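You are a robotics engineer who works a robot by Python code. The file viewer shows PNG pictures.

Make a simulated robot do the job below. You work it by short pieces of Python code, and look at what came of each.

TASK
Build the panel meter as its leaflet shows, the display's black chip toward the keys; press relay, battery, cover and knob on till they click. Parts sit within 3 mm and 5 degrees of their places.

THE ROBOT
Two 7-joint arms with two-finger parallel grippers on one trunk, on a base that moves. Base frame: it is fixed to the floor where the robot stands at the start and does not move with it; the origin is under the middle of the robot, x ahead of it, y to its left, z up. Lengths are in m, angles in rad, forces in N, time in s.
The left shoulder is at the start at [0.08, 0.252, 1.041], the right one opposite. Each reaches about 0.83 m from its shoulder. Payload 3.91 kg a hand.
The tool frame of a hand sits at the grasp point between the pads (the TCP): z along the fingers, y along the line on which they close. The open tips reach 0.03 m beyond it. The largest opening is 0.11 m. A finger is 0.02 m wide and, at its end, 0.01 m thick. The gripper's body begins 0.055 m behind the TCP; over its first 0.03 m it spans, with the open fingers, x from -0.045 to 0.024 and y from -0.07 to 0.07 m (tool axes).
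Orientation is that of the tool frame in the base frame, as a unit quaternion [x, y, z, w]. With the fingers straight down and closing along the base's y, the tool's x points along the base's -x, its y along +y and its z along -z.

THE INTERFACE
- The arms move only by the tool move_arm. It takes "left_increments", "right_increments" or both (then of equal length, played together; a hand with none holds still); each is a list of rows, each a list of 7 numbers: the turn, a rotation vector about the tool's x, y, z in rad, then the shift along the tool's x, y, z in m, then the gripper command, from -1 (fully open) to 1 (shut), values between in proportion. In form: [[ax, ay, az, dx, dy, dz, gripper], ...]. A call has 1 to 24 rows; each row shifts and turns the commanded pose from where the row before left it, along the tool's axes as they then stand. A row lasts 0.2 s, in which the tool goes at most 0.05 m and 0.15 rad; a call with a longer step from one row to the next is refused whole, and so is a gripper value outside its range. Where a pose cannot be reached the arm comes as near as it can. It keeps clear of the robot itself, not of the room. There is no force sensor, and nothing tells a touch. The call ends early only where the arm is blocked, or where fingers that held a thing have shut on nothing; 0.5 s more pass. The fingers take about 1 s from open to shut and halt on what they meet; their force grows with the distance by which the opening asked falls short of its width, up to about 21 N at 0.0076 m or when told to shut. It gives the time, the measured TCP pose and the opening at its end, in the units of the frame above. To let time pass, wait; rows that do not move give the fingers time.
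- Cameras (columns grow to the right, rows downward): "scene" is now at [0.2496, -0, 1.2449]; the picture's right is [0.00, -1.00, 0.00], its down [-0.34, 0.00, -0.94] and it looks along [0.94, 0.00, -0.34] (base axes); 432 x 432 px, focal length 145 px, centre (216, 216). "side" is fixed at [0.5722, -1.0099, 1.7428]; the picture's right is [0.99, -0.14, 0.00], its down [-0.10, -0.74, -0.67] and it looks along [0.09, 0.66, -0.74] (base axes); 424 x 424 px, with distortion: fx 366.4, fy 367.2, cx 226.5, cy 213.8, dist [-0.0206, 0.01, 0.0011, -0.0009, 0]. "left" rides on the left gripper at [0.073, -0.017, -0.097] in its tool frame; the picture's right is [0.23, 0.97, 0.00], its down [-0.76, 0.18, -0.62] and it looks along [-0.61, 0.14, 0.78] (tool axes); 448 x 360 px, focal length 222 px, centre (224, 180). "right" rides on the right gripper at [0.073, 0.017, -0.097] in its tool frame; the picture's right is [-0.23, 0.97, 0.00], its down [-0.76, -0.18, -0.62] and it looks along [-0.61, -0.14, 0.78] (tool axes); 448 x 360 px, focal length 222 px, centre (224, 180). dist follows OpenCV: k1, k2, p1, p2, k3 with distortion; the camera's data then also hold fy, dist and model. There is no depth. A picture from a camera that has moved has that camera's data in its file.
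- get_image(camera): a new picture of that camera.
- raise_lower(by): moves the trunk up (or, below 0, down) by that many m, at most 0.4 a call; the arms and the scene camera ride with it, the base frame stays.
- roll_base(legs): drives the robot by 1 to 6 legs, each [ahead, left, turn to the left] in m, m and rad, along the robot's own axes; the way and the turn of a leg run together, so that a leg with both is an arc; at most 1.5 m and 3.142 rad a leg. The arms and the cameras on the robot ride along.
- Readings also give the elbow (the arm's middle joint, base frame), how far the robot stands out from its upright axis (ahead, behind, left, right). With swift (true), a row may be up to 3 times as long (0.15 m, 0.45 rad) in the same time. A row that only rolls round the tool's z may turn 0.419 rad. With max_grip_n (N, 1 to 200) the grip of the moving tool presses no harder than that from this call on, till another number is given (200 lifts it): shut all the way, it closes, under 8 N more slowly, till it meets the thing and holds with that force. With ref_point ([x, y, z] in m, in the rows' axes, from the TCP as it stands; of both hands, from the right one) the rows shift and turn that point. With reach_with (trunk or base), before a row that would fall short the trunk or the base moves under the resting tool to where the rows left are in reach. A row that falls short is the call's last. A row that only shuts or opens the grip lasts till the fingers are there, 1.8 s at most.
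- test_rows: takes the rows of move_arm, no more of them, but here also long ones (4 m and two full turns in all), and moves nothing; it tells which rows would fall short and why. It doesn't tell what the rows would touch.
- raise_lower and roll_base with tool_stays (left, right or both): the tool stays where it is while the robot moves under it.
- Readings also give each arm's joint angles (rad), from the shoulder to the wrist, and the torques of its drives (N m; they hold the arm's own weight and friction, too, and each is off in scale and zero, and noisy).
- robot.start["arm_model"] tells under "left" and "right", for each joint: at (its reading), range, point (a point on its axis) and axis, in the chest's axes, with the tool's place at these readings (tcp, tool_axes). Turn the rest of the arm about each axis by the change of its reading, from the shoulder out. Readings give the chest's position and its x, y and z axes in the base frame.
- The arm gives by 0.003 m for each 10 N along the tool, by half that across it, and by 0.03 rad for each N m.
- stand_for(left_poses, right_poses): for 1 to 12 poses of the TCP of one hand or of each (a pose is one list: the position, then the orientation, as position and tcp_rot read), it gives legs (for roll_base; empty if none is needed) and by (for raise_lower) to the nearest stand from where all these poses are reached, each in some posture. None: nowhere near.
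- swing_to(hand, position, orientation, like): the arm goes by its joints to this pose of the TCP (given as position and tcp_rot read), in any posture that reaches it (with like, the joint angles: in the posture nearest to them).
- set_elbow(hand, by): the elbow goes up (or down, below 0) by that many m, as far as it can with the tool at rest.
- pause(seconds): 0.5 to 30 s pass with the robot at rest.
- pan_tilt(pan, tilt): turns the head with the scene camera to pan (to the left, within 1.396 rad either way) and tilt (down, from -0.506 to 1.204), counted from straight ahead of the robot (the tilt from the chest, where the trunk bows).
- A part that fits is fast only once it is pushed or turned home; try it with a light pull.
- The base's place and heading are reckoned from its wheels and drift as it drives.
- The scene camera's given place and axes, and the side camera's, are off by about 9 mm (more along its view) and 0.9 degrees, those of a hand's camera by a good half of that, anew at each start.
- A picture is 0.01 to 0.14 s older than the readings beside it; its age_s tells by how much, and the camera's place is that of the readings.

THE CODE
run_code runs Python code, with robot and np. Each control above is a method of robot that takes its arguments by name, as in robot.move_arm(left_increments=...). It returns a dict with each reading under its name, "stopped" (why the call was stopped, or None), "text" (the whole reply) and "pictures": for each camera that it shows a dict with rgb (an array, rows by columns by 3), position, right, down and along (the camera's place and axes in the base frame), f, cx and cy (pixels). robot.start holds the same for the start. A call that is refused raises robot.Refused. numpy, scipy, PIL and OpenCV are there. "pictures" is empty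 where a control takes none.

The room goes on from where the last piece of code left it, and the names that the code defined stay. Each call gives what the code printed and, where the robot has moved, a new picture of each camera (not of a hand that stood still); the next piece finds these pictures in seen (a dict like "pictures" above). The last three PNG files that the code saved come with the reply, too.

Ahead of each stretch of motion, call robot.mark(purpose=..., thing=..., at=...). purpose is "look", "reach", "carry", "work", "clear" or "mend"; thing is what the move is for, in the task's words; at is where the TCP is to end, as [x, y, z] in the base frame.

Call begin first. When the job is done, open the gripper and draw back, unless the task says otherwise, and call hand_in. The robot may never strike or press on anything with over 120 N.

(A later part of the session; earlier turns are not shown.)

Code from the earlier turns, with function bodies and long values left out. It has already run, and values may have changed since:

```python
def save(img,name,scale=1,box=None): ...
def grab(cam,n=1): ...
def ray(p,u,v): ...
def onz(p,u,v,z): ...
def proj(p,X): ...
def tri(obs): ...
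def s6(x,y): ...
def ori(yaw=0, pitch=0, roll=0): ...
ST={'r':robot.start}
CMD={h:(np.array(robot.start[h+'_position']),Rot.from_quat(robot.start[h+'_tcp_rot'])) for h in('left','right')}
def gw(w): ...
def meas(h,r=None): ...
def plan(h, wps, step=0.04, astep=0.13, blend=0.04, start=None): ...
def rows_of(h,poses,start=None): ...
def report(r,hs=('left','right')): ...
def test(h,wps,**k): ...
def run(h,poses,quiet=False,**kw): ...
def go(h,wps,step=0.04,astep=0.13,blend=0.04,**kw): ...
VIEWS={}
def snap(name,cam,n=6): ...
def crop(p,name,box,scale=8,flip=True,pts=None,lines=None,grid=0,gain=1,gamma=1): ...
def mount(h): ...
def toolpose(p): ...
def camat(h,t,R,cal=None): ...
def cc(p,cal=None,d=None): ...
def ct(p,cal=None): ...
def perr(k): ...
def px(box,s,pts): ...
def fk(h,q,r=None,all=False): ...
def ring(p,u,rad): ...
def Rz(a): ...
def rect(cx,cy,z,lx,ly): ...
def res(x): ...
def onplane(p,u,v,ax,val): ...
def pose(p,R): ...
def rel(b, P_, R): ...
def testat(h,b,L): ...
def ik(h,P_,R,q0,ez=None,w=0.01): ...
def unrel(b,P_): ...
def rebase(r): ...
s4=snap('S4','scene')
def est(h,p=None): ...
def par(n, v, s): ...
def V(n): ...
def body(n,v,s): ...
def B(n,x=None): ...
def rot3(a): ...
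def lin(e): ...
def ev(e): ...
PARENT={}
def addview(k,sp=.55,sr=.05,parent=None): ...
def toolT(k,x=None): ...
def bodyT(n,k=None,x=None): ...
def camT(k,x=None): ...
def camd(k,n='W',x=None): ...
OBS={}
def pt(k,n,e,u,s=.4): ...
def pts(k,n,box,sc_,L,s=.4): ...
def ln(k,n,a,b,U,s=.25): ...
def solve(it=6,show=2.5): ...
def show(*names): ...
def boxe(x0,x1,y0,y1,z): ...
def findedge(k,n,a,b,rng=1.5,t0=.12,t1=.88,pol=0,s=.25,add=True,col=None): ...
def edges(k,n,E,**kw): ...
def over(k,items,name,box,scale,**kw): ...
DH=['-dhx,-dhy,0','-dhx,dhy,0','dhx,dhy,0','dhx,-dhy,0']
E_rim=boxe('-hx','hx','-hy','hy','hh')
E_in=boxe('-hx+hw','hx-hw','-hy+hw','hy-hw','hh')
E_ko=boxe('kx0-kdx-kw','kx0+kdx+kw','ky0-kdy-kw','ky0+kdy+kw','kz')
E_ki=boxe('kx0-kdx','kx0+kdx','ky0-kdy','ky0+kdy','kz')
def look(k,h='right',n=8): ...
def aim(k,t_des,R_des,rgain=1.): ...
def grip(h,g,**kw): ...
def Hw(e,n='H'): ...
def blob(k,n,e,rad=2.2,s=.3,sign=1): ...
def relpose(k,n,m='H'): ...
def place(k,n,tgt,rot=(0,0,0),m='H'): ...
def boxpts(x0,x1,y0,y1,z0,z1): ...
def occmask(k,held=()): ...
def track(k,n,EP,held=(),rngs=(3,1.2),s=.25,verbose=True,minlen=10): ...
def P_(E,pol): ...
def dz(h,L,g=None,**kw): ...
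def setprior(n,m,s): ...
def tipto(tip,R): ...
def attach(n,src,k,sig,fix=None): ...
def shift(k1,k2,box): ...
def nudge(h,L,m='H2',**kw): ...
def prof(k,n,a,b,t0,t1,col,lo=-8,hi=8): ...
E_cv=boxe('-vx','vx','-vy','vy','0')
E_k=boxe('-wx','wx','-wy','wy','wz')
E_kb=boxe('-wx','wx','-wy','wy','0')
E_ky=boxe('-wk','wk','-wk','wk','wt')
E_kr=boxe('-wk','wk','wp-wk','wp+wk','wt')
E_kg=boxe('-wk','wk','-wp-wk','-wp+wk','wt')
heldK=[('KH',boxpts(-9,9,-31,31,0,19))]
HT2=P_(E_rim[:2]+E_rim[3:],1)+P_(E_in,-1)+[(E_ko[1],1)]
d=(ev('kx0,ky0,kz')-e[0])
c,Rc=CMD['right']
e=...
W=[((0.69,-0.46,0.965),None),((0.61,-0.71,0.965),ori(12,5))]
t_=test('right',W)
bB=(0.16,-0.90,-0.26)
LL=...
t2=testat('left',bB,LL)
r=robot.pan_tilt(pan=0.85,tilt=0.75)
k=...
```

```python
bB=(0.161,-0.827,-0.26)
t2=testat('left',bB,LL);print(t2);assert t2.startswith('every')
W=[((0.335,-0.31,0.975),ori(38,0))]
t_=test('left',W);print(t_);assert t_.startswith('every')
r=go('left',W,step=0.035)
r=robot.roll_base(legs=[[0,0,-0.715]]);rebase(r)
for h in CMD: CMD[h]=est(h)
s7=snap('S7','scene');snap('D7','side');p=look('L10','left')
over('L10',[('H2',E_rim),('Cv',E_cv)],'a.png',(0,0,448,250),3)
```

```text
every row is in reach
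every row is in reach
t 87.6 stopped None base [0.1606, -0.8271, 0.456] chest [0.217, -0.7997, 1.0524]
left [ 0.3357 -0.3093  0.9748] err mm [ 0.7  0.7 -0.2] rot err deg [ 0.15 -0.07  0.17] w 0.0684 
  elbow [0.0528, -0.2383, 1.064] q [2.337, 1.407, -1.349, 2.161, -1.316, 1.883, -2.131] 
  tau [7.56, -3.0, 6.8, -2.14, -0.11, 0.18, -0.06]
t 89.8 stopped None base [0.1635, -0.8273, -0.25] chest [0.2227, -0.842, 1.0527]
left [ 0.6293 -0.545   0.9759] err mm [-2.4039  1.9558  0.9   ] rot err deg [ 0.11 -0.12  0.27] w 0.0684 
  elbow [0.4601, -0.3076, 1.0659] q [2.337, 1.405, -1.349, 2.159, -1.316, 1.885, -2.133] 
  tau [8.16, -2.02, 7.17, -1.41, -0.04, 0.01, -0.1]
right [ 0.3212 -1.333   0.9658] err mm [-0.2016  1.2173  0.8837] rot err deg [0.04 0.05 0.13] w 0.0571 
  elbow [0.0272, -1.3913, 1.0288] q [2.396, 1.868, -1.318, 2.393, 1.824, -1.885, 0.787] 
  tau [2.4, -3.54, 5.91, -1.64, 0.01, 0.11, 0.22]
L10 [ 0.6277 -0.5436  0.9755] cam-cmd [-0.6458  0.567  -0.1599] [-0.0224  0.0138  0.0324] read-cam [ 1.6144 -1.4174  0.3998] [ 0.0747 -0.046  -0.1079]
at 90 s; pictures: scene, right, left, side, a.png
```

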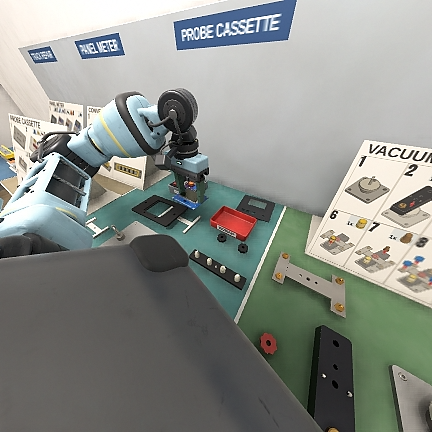

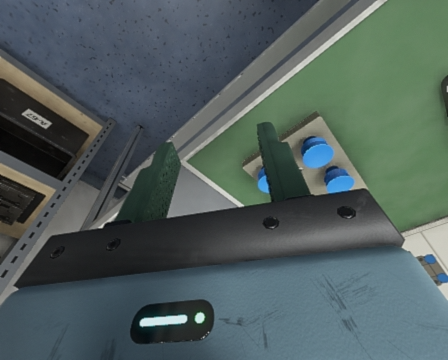

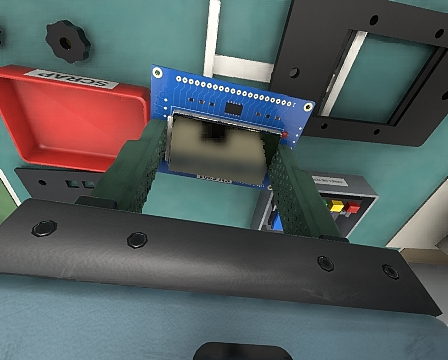

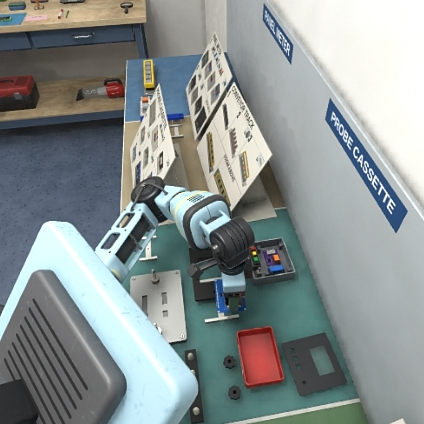

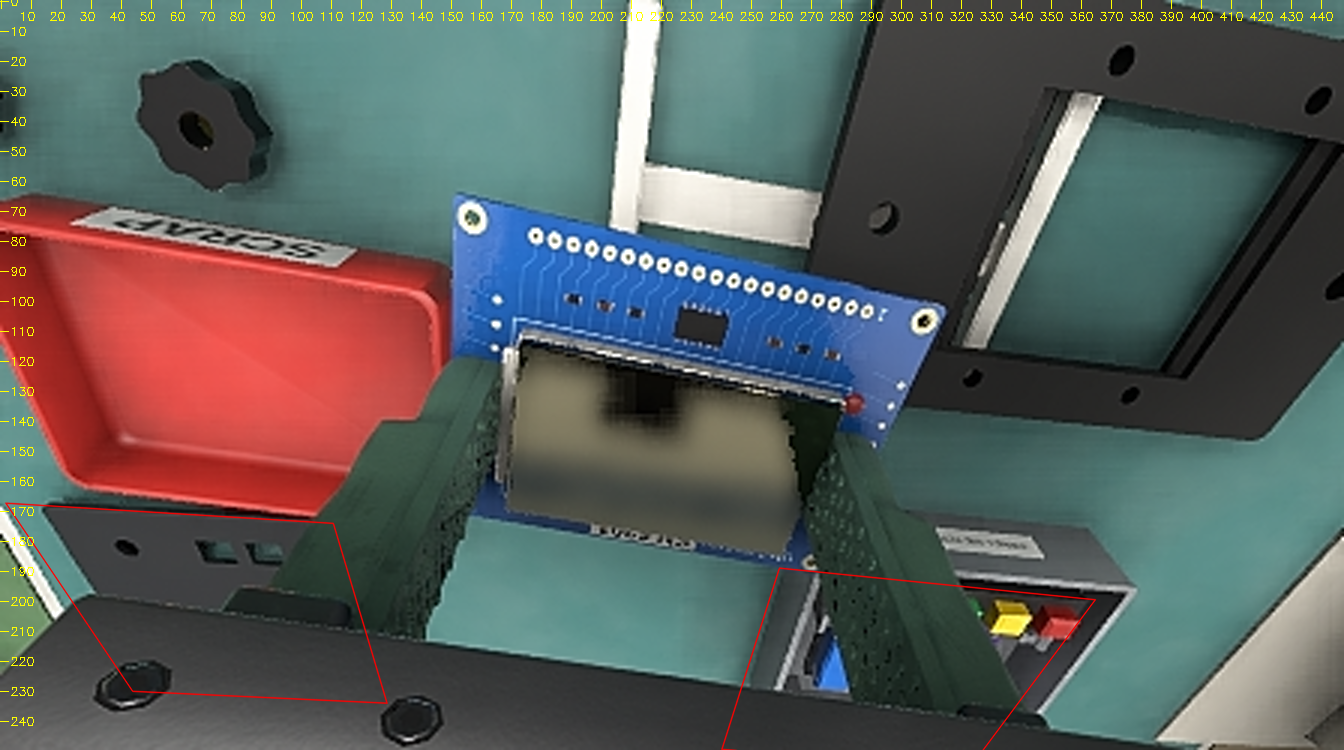

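```python
par('ax',27,3);par('ay',39,3)
pts('R6','H',(295,40),7,[('dx0-ax,dy0+ay,dz',(190,281)),('dx0+ax,dy0+ay,dz',(157,858))]);pts('R6','H',(145,35),11,[('dx0-ax,dy0-ay,dz',(436,823))])
pts('R3','H',(295,110),9,[('dx0-ax,dy0-ay,dz',(388,190)),('dx0+ax,dy0+ay,dz',(950,777)),('dx0+ax,dy0-ay,dz',(157,729))])
pts('R15','H2',(90,0),4,[('dx0+ax,dy0-ay,dz',(122,207)),('dx0-ax,dy0-ay,dz',(626,64))])
body('O2',[760,-405,848,0,0,0],[25,25,1.5,.05,.05,1.5])
h2=B('H2');cv=B('Cv');PARENT['H3']='O2';PARENT['Cv3']='O2'
body('H3',[0,0,0,0,0,h2[5]],[.05,.05,.05,.02,.02,.05]);body('Cv3',np.r_[cv[:3]-h2[:3],0,0,cv[5]],[.7,.7,.5,.03,.03,.2])
pts('L10','H3',(0,0),3,[('-hx,hy,hh',(1139,585)),('kx0,ky0,42',(1008,624)),('kx0,ky0+20,42',(1056,629))],.7)
pts('L10','Cv3',(0,0),3,[('sx,sy,0',(127,547)),('vkx,vky-wp,0',(217,553))],.7)
addview('L5');attach('DpH','Dp','L4',[.5,2,.5,.15,.15,.6])
for k in('L10',):
    for e,u in zip(DH[:2],[ring(VIEWS[k],u,4.5) for u in px((110,50),5,[(237,112),(989,284)])]):pt(k,'DpH',e,u,.12)
par('dox',35,2);par('doy',46.5,2);par('dot',1.6,.3)
E_dp=boxe('-dox','dox','-doy','doy','0');E_dpb=boxe('-dox','dox','-doy','doy','-dot');BLU=[-.6,-.4,1]
solve()
edges('L3','Dp',[E_dp[1],E_dp[2],E_dp[3]],col=BLU);edges('L3','Dp',[E_dpb[0]],col=[-1,0,0])
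edges('L10','DpH',[E_dp[2]],col=[-.5,-.7,.3],t0=.15,t1=.75);edges('L10','DpH',[E_dp[3]],col=[-.5,-.7,.5],t0=.8,t1=.96)
solve();show('O2 DpH calleft dx0 dy0 ax ay dz dzt ddx ddy dox doy dhx dhy');print(Hw('dx0,dy0,dz','H3'))
over('L10',[('H3',E_rim),('Cv3',E_cv),('DpH',E_dp)],'a.png',(0,50,448,250),3)
```

```text
DpH [ -3.7698   0.5058 -31.9126  -0.0629   0.1141  -0.1088]
rms 0.56 1410
  big ('R3', 'H') dx0+ax,dy0+ay,dz [3.3 0.1]
L3 Dp [(17.0, -0.3, -0.2), None, (26.0, -0.1, 0.2)]
L3 Dp [(41.0, -0.4, 0.1)]
L10 DpH [(31.0, -0.5, 0.1)]
L10 DpH [(15.0, 0.6, -0.8)]
rms 0.59 1420
  big ('R3', 'H') dx0+ax,dy0+ay,dz [3.3 0.1]
  big ('L10', 'DpH') dox,-doy,0|-dox,-doy,0 [ 5.9 -0.5]
O2 [ 758.01 -406.43  848.56   -0.      0.      1.14] +- [0.93 0.93 0.79 0.05 0.05 0.24]
DpH [ -3.74   1.66 -31.95  -0.04   0.05   0.1 ] +- [0.25 0.17 0.39 0.15 0.13 0.11]
calleft [-0.82  2.62  1.39 -0.37 -0.36  0.52] +- [0.2  0.26 0.28 0.06 0.09 0.08]
dx0=15.84(0.14) dy0=-0.09(0.12) ax=28.92(0.12) ay=40.43(0.11) dz=25.36(0.34) dzt=30.10(0.49) ddx=36.35(0.64) ddy=48.05(0.65) dox=35.30(0.16) doy=46.57(0.17) dhx=31.81(0.11) dhy=43.32(0.15)
[ 773.821  -405.4484  873.9182]
at 90 s; pictures: a.png
```

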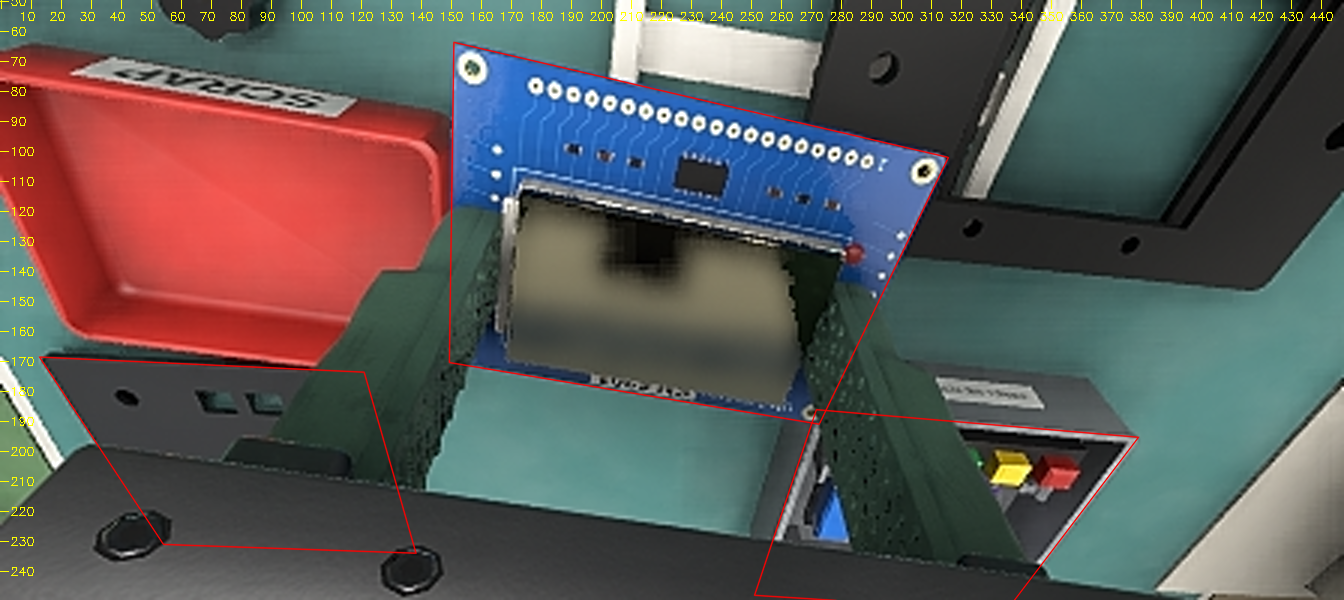

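```python
OBS[('R3','H')].pop('dx0+ax,dy0+ay,dz');OBS[('L10','DpH')].pop('dox,-doy,0|-dox,-doy,0')
pg,Rg=place('L10','DpH','dx0,dy0,42',m='H3');c=CMD['left'][0]
robot.mark(purpose='carry',thing='display',at=[float(pg[0]),float(pg[1]),float(pg[2]-.015)])
W=[((pg[0]-.004,pg[1]-.004,0.952),Rg),(pg,Rg)]
t_=test('left',W);print(t_);assert t_.startswith('every')
r=go('left',W,step=0.028,blend=0.02)
p=look('L11','left');heldD=[('DpH',boxpts(-35.5,35.5,-46.7,46.7,-1.6,0))]
body('H4',np.r_[bodyT('H3')[1],0,0,B('O2')[5]+B('H3')[5]],[3,3,1,.05,.05,.7])
HT3=P_(E_rim,1)+P_(E_in,-1)
track('L11','H4',HT3+[(E_ko[0],1),(E_ko[1],1)],heldD,rngs=(5.5,1.5))
print(relpose('L11','DpH','H4'),ev('dx0,dy0,dz+1.6'));show('H4 vL11')
over('L11',[('H4',E_rim+E_in+E_ko+['sx,sy,sz']),('DpH',E_dp)],'a.png',(100,0,380,220),5,gamma=.8)
```

```text
shift [149.31 137.27 -53.07] turn [-0.02  0.03  5.88]
every row is in reach
t 92.6 stopped None base [0.1635, -0.8273, -0.25] chest [0.2212, -0.8426, 1.0568]
left [ 0.7774 -0.4072  0.922 ] err mm [-0.2365 -0.3218 -0.5907] rot err deg [-0.04 -0.3   0.12] w 0.0684 
  elbow [0.4841, -0.3227, 1.0525] q [2.168, 1.314, -1.386, 1.447, -1.593, 1.766, -2.697] 
  tau [10.87, -1.17, 7.78, -0.16, -0.12, 0.11, -0.03]
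L11 [ 0.7763 -0.4083  0.9232] cam-cmd [-1.3311 -1.3802  0.6554] [-0.0254 -0.2217  0.18  ] read-cam [ 1.0946  1.0583 -1.2461] [-0.0117 -0.0751 -0.0622]
L11 H4 ['109/-2.3', '62/-0.7', '-', '99/2.1', '200/-2.8', '155/-0.8', '-', '215/1.9', '138/-2.3', '47/-2.0']
rms 0.57 1432
  big ('L11', 'H4') kx0-kdx-kw,ky0+kdy+kw,kz|kx0+kdx+kw,ky0+kdy+kw,kz [-2.8 -2.2]
L11 H4 ['106/0.0', '62/0.3', '-', '99/0.1', '195/-0.3', '155/0.1', '-', '215/-0.1', '137/0.2', '49/-0.5']
rms 0.57 1432
  big ('L11', 'H4') kx0-kdx-kw,ky0+kdy+kw,kz|kx0+kdx+kw,ky0+kdy+kw,kz [-0.5 -4.4]
(array([16.2549, -1.6341, 42.7761]), array([-0.053 , -0.2098,  0.6655])) [15.7196 -0.1049 27.2425]
H4 [ 756.76 -405.79  848.14    0.     -0.01    3.37] +- [0.57 0.57 0.52 0.05 0.05 0.11]
vL11 [ 0.04 -0.02  0.13 -0.    0.01  0.  ] +- [0.54 0.54 0.49 0.05 0.05 0.05]
at 93 s; pictures: scene, left, side, a.png
```

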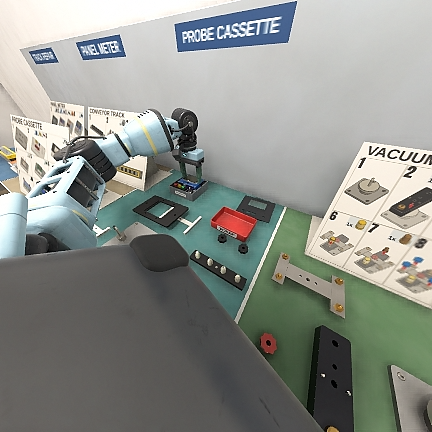

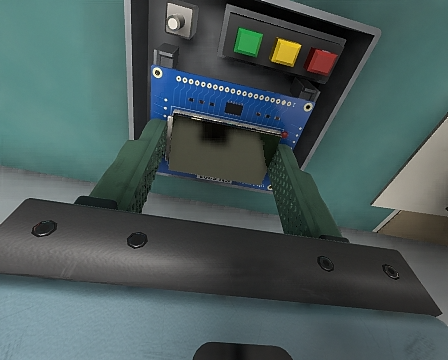

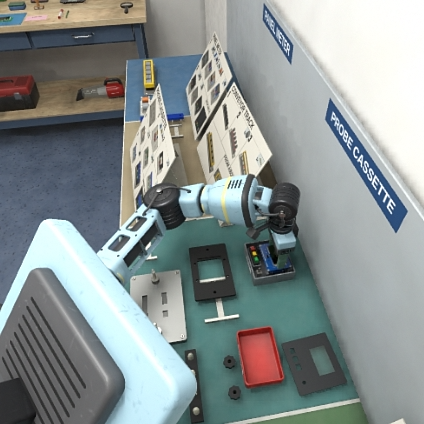

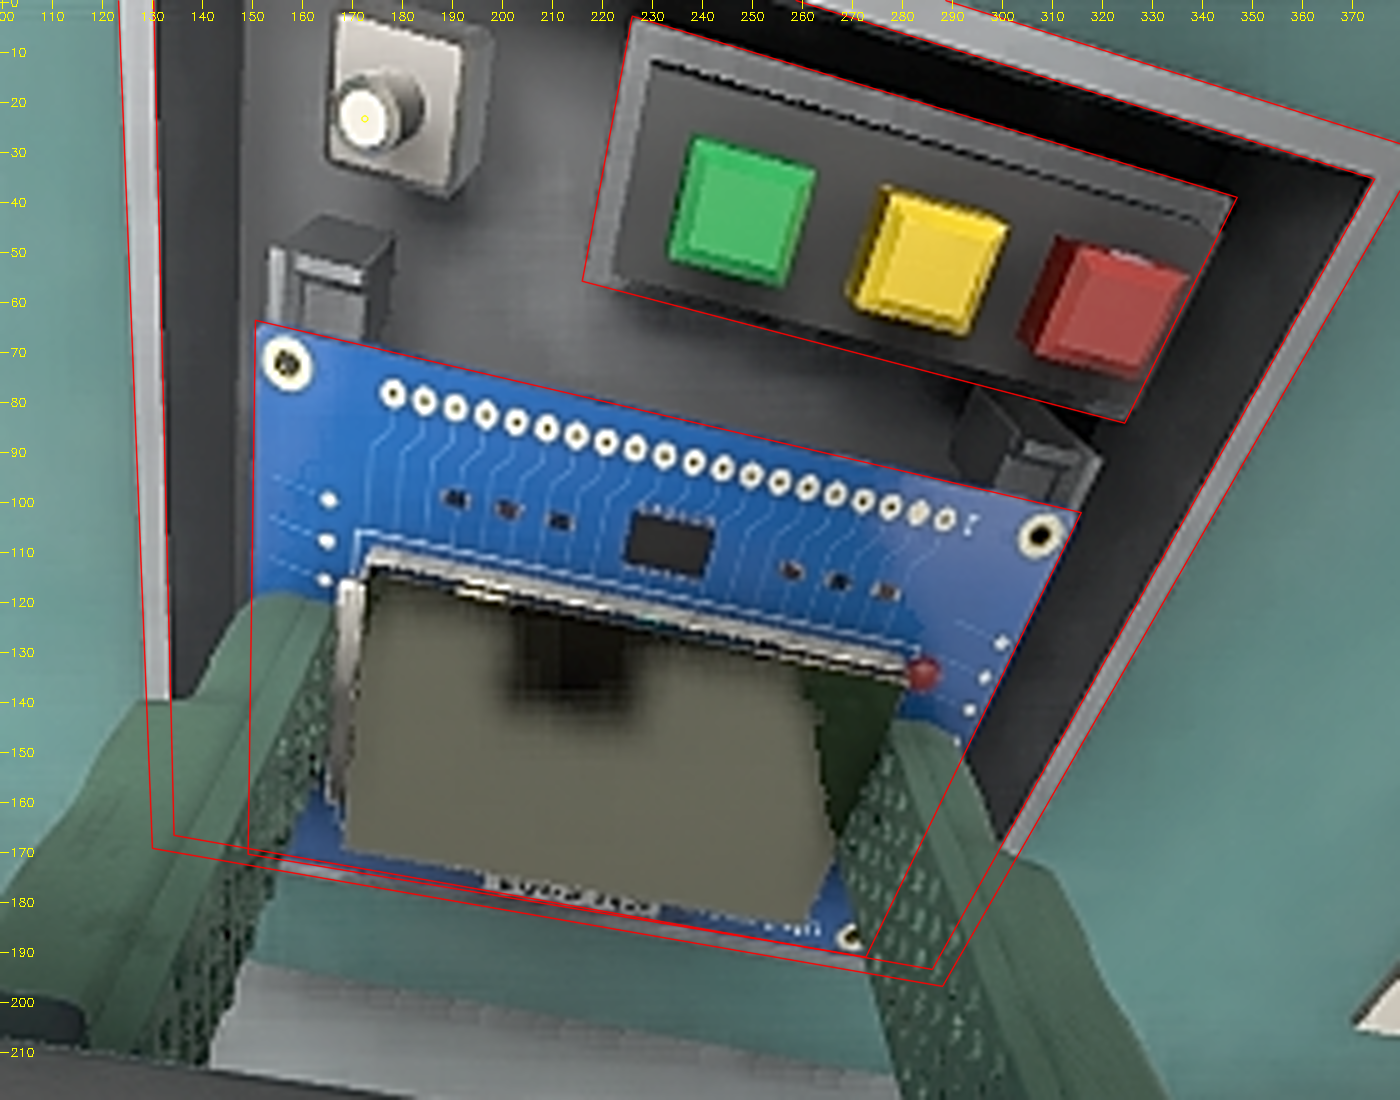

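```python
OBS[('L11','H4')].pop(E_ko[1][0]+'|'+E_ko[1][1])
HT4=HT3+[(E_ko[0],1),(E_ko[3],1)]
def shaft(k,n):
    u,d=blob(k,n,'sx,sy,sz',4.5);pt(k,n,'sx,sy,sz',u,.3);return d
track('L11','H4',HT4,heldD,rngs=(1.5,),verbose=False);pt('L11','H4','sx,sy,sz',px((100,0),5,(361,118)),.3)
edges('L11','H4',[E_rim[2]],t0=.2,t1=.75,col=[1,-.5,0]);solve(3)
print(relpose('L11','DpH','H4'),ev('dx0,dy0,dz+1.6'))
pg,Rg=place('L11','DpH','dx0+.1,dy0,dzt+1.6+1',m='H4')
r=go('left',[(pg,Rg)],step=0.004)
p=look('L12','left');track('L12','H4',HT4,heldD,rngs=(5,1.5),verbose=False)
print(relpose('L12','DpH','H4'),ev('dx0,dy0,dz+1.6'))
over('L12',[('H4',['sx,sy,sz'])],'a.png',(135,40,335,135),7,gamma=.8)
```

```text
rms 0.56 1432
L11 H4 [(10.0, 0.3, 0.6)]
rms 0.57 1436
  big ('L11', 'H4') kx0+kdx+kw,ky0-kdy-kw,kz|kx0-kdx-kw,ky0-kdy-kw,kz [2.6 1. ]
  big ('L11', 'H4') hx,hy,hh|hx,-hy,hh [-1.3  3. ]
(array([16.2809, -1.5785, 42.8741]), array([-0.0856, -0.2178,  0.6795])) [15.7174 -0.1094 27.2507]
shift [ -0.44   1.36 -10.08] turn [ 0.07  0.22 -0.68]
t 93.6 stopped None base [0.1635, -0.8273, -0.25] chest [0.2212, -0.8426, 1.0568]
left [ 0.7777 -0.4067  0.9122] err mm [ 0.5038 -1.1792 -0.3065] rot err deg [-0.11 -0.52  0.34] w 0.0684 
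  elbow [0.4825, -0.322, 1.0517] q [2.145, 1.323, -1.391, 1.454, -1.595, 1.74, -2.707] 
  tau [10.87, 0.02, 7.69, -0.13, 0.0, 0.04, -0.09]
L12 [ 0.7772 -0.4066  0.9116] cam-cmd [-0.0108 -1.1264 -0.8806] [-0.1238 -0.4345  0.3432] read-cam [ 0.5146 -0.0528  0.5741] [ 0.0118 -0.0839 -0.0077]
rms 0.57 1456
  big ('L11', 'H4') hx,hy,hh|hx,-hy,hh [-1.   3.5]
rms 0.57 1456
  big ('L11', 'H4') hx,hy,hh|hx,-hy,hh [-1.   3.5]
(array([15.8653, -0.1425, 31.9372]), array([-0.0407, -0.1617,  0.1782])) [15.7179 -0.1062 27.2578]
at 94 s; pictures: scene, left, side, a.png
```

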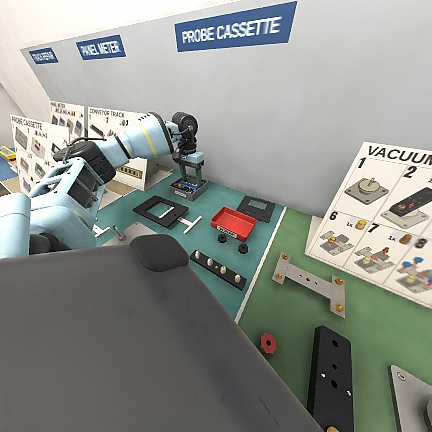

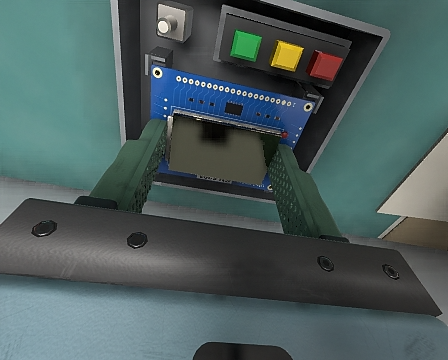

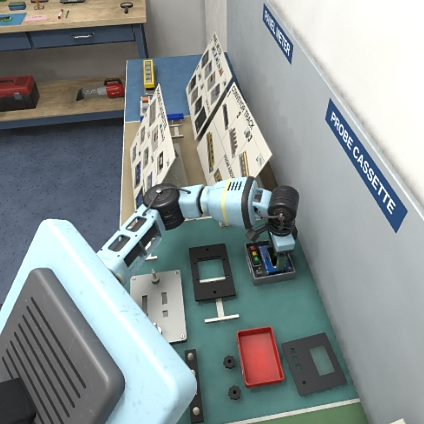

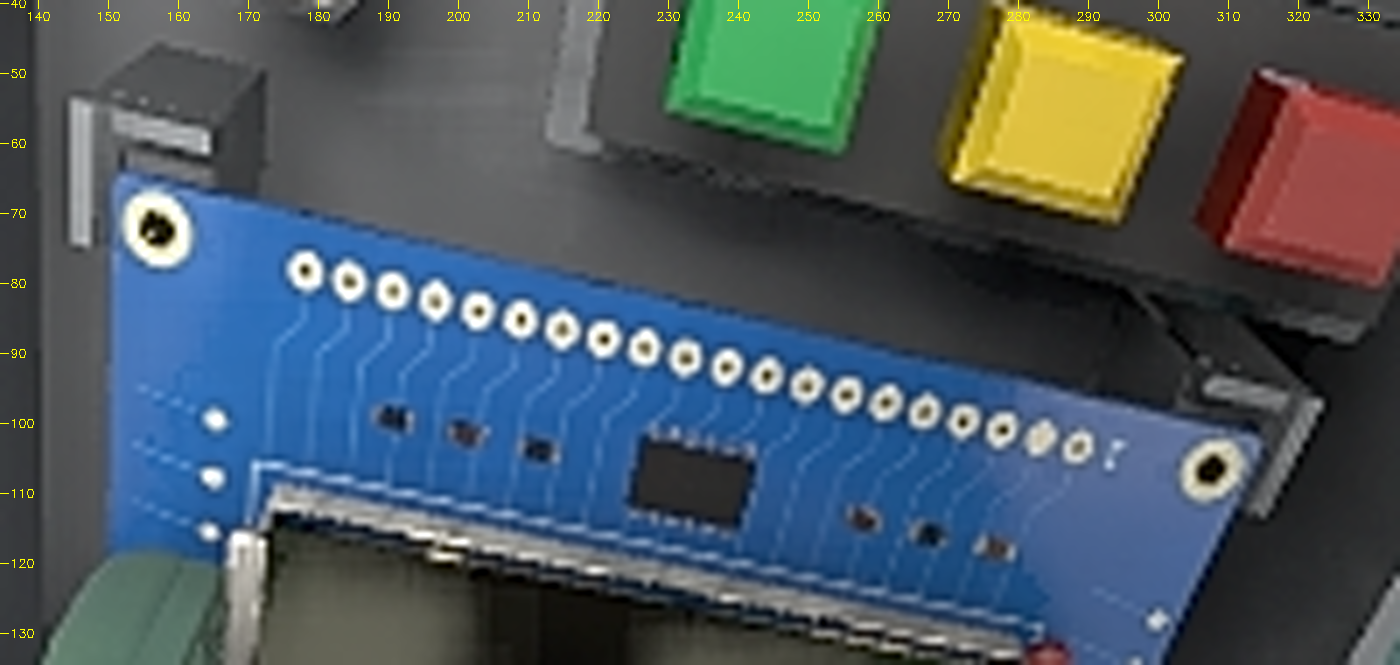

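```python
OBS[('L11','H4')].pop(E_rim[2][0]+'|'+E_rim[2][1])
r=nudge('left',[(0,0,-1.6),(0,0,-3.2),(0,0,-4.8),(0,0,-6)],m='H4')
p=look('L13','left');track('L13','H4',HT4,heldD,rngs=(5,1.5),verbose=False)
print(relpose('L13','DpH','H4'),ev('dx0,dy0,dz+1.6'));print([ring(p,u,4.5) for u in px((110,50),5,[(237,112),(989,284)])])
over('L13',[('H4',['sx,sy,sz'])],'a.png',(135,40,335,205),6,gamma=.8)
```

```text
t 94.8 stopped None base [0.1635, -0.8273, -0.25] chest [0.221, -0.8427, 1.0569]
left [ 0.7779 -0.4046  0.908 ] err mm [0.701  0.9211 1.4935] rot err deg [-0.01 -0.17  0.34] w 0.0684 
  elbow [0.4832, -0.3232, 1.0472] q [2.136, 1.319, -1.393, 1.447, -1.599, 1.735, -2.71] 
  tau [10.37, 0.03, 6.75, 0.14, -0.08, -0.01, -0.02]
L13 [ 0.7766 -0.406   0.9088] cam-cmd [-0.5974 -0.5071  2.2563] [ 0.0528 -0.0936  0.3607] read-cam [ 1.2984  1.4282 -0.7628] [-0.0596 -0.0784 -0.0252]
rms 0.56 1474
rms 0.56 1474
(array([16.2923,  0.7117, 27.7468]), array([0.1424, 0.1521, 0.1242])) [15.7169 -0.1056 27.264 ]
[array([157.0009,  72.2543]), array([307.6032, 106.6403])]
at 95 s; pictures: scene, left, side, a.png
```

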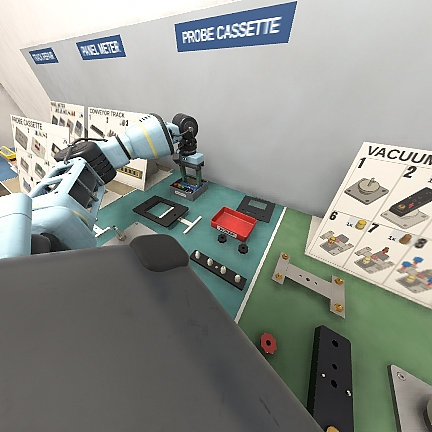

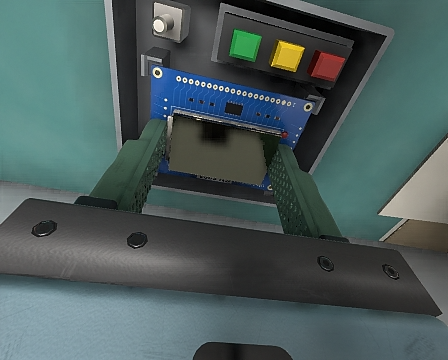

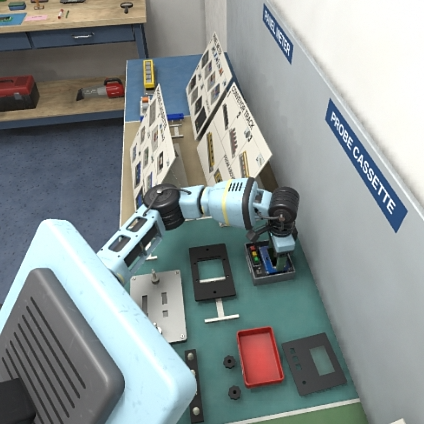

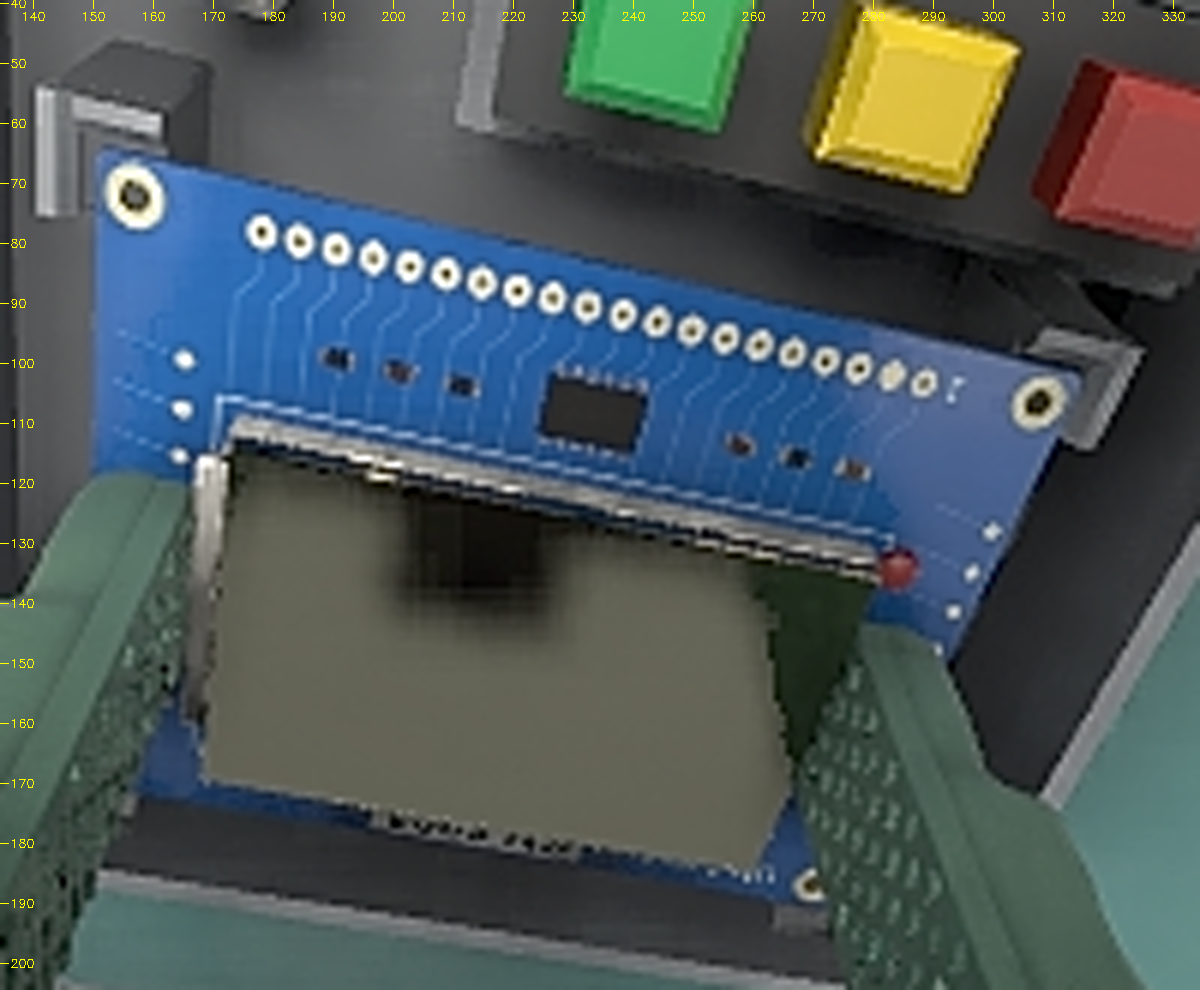

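```python
robot.mark(purpose='clear',thing='display',at=[0.775,-0.406,0.945])
c,Rc=CMD['left'];c2=c+[-.0003,-.0005,.0005]
r=run('left',[(c2,Rc,1.),(c2,Rc,gw(.077))],quiet=True)
r=go('left',[((c[0]-.002,c[1]-.001,0.945),None)],step=0.016)
p=look('L14','left');track('L14','H4',HT4,rngs=(5,1.5),verbose=False)
PARENT['DpI']='H4';body('DpI',np.r_[ev('dx0,dy0,dz+1.6'),0,0,0],[2,2,2,2,2,2])
q=camd('L14','DpI')
for e in DH[:2]:pt('L14','DpI',e,ring(p,proj(q,ev(e))[0],4),.15)
track('L14','DpI',[(E_dp[1],BLU),(E_dp[2],BLU),(E_dp[3],BLU)],rngs=(2,),s=.4);show('DpI')
over('L14',[('DpI',DH)],'a.png',(130,0,350,190),6,gamma=.8)
crop(VIEWS['R38'],'b.png',(135,80,240,125),12,flip=False,grid=10)
```

```text
t 96.4 stopped None base [0.1635, -0.8273, -0.25] chest [0.2211, -0.8427, 1.0568]
left [ 0.7759 -0.4075  0.9462] err mm [ 0.701  -0.9789  1.2   ] rot err deg [-0.01 -0.17  0.34] w 0.0774 
  elbow [0.4902, -0.3246, 1.0565] q [2.194, 1.302, -1.347, 1.435, -1.599, 1.834, -2.707] 
  tau [11.13, -1.64, 7.37, -0.28, -0.06, 0.11, -0.04]
L14 [ 0.7742 -0.4081  0.9454] cam-cmd [-0.9692 -1.6145  0.4079] [ 0.0538 -0.2089  0.2732] read-cam [1.6702 0.6356 0.7921] [-0.061   0.037   0.0623]
rms 0.56 1494
rms 0.56 1494
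L14 DpI ['20/0.5', '13/-0.8', '37/-1.1']
rms 0.56 1504
DpI [16.26 -0.87 27.55  0.26 -0.18  0.06] +- [0.24 0.12 0.61 0.66 0.43 0.18]
at 96 s; pictures: scene, left, side, a.png, b.png
```

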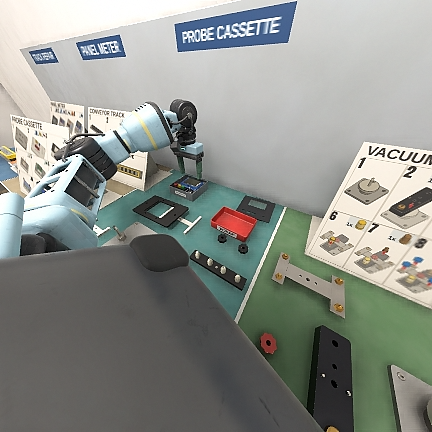

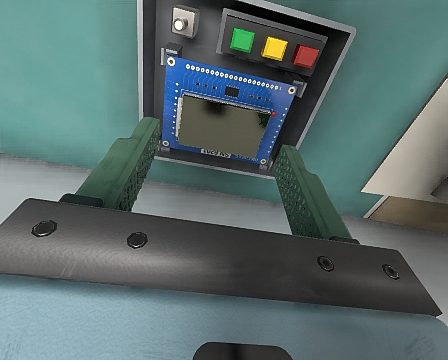

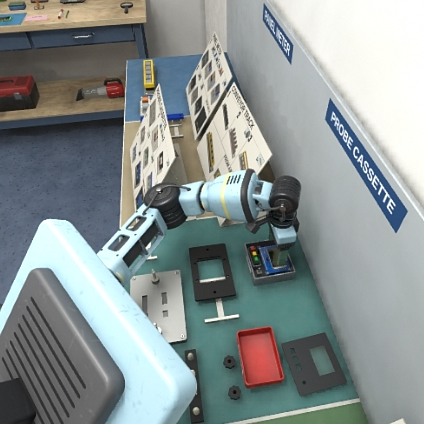

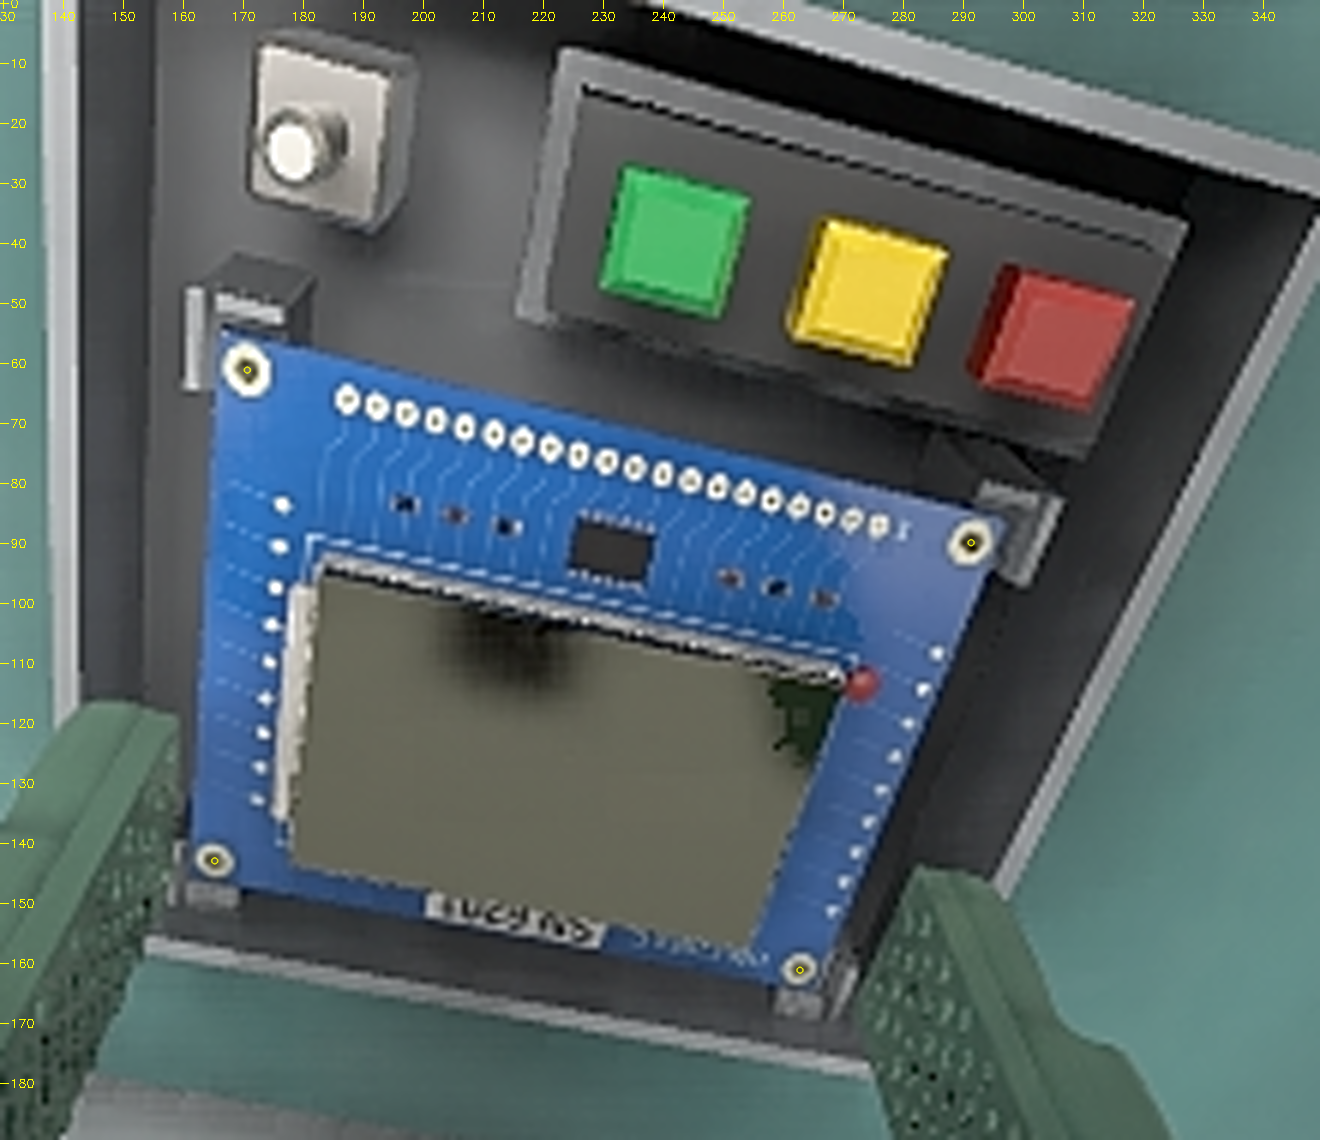

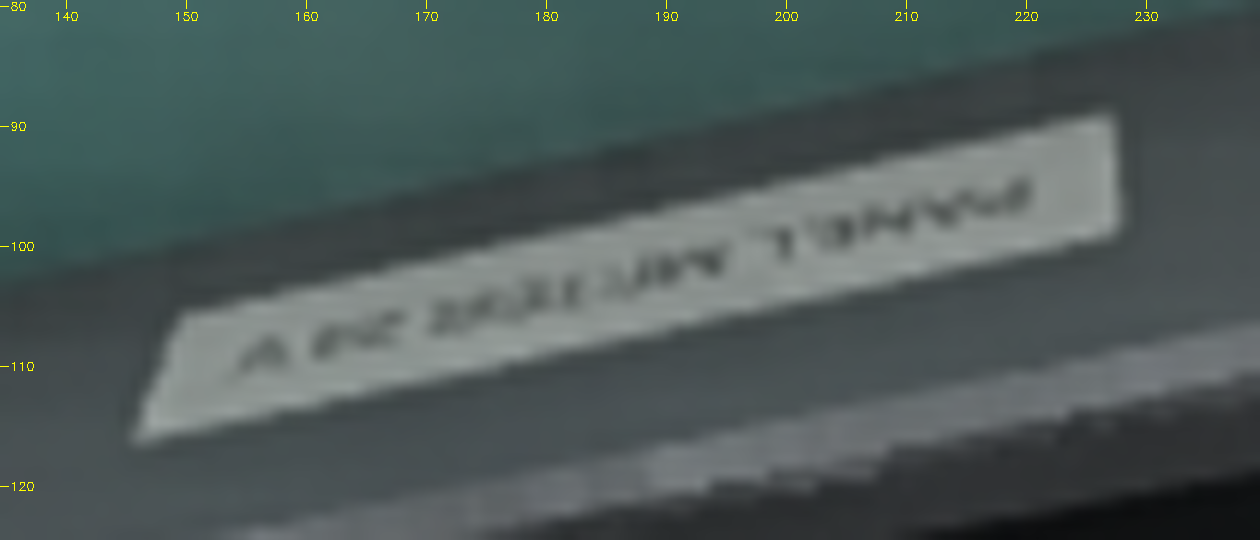

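```python
for n,v_ in dict(ly0=-32,ly1=32,lz0=9,lz1=24).items():par(n,v_,6)
par('lxo',.2,.15)
LB=['-hx-lxo,ly0,lz0','-hx-lxo,ly1,lz0','-hx-lxo,ly1,lz1','-hx-lxo,ly0,lz1'];E_lb=[(LB[i],LB[(i+1)%4]) for i in range(4)]
pts('R38','H2',(135,80),12,list(zip(LB,[(180,315),(1115,110),(1122,236),(131,446)])),.4)
solve(3)
for k in('R38','R40','R42','R43'):edges(k,'H2',E_lb,pol=1)
PARENT['KI']='H4'
pts('L14','KI',(130,0),6,[('0,-wp,wt',(674,241)),('0,0,wt',(872,292)),('0,wp,wt',(1060,341))],.4)
pts('L14','H4',(130,0),6,[('sx,sy,sz',(288,150))],.3)
solve(3);show('ly0 ly1 lz0 lz1 KI H4 sx sy sz')
print('tray',onz(camd('L10'),60,166,872),onz(camd('L10'),105,171,872))
Rh,th=bodyT('H4');R2,t2=bodyT('H2');Rc_,tc=bodyT('Cv')
body('Cv4',np.r_[th+Rh@R2.T@(tc-t2),0,0,B('Cv')[5]+B('H4')[5]-B('H2')[5]],[2,2,.6,.03,.03,.5]);print(B('Cv4'),bodyT('Cv3')[1])
CORN=np.array([-10,0,-32.])
Rd=rot3([0,-20,B('Cv4')[5]]);tcp=Hw('vkx-3.8,vky,14','Cv4')-Rd@CORN;print(tcp,Hw('vkx-3.8,vky,14','Cv4'))
pg,Rg=aim('L14',tcp,Rd)
W=[((pg[0]+.003,pg[1]+.05,0.945),ori(B('Cv4')[5],18),gw(.030)),(pg,Rg)]
t_=test('left',W);print(t_);assert t_.startswith('every')
robot.mark(purpose='reach',thing='cover',at=[float(pg[0]),float(pg[1]),float(pg[2]-.017)])
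r=go('left',W,step=0.032,blend=0.04)
p=look('L15','left')
E_h=[boxe('vkx-vk','vkx+vk','vky+%d*wp-vk'%i,'vky+%d*wp+vk'%i,'0') for i in(-1,0,1)]
over('L15',[('Cv4',E_cv+sum(E_h,[])+['sx,sy,0'])],'a.png',(80,55,320,200),6,gamma=.6)
```

```text
rms 0.56 1512
R38 H2 [(86.0, 0.1, 0.0), (88.0, 0.2, 0.0), (86.0, 0.3, 0.0), (82.0, -0.1, 0.0)]
R40 H2 [(85.0, 0.2, 0.0), (90.0, 0.2, 0.0), (84.0, 0.3, 0.0), (88.0, -0.1, 0.0)]
R42 H2 [(83.0, 0.1, 0.1), (86.0, -0.1, 0.0), (83.0, 0.3, 0.0), (85.0, -0.1, 0.0)]
R43 H2 [(83.0, 0.0, 0.1), (88.0, 0.1, 0.0), (82.0, 0.3, 0.1), (83.0, -0.1, 0.0)]
rms 0.56 1552
KI [-39.21  17.81  23.37   0.05  -0.04   0.14] +- [0.21 0.26 0.81 0.47 0.48 0.32]
H4 [ 757.07 -405.8   848.25   -0.02   -0.03    3.39] +- [0.32 0.31 0.34 0.05 0.05 0.09]
ly0=-30.27(0.19) ly1=30.16(0.10) lz0=10.47(0.37) lz1=24.97(0.34) sx=-39.13(0.08) sy=-38.10(0.08) sz=50.05(0.24)
tray [ 727.0705 -704.9419  872.    ] [ 725.4907 -657.6965  872.    ]
[ 801.4249 -702.3274  857.2248    0.        0.        6.3322] [ 804.6564 -702.4079  857.1017]
[ 755.4334 -688.8353  904.7152] [ 756.9716 -688.6646  871.2248]
shift [ -19.77 -280.88  -41.06] turn [  1.54 -19.91   2.88]
every row is in reach
t 98.9 stopped None base [0.1635, -0.8273, -0.25] chest [0.2211, -0.8426, 1.0547]
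left [ 0.755  -0.6878  0.9033] err mm [-0.4275 -0.4012 -0.6393] rot err deg [-0.13  0.3   0.12] w 0.0301 
  elbow [0.5772, -0.4103, 1.0523] q [2.169, 0.942, -1.471, 1.967, -1.855, 1.606, -1.777] 
  tau [14.06, -0.38, 8.14, -0.37, -0.22, -0.09, -0.09]
L15 [ 0.7541 -0.6879  0.9047] cam-cmd [-1.2991 -0.5167  0.7726] [-0.081   0.1924  0.4522] read-cam [ 0.8716  0.1155 -1.4118] [-0.0452  0.1038 -0.3359]
at 99 s; pictures: scene, left, side, a.png
```

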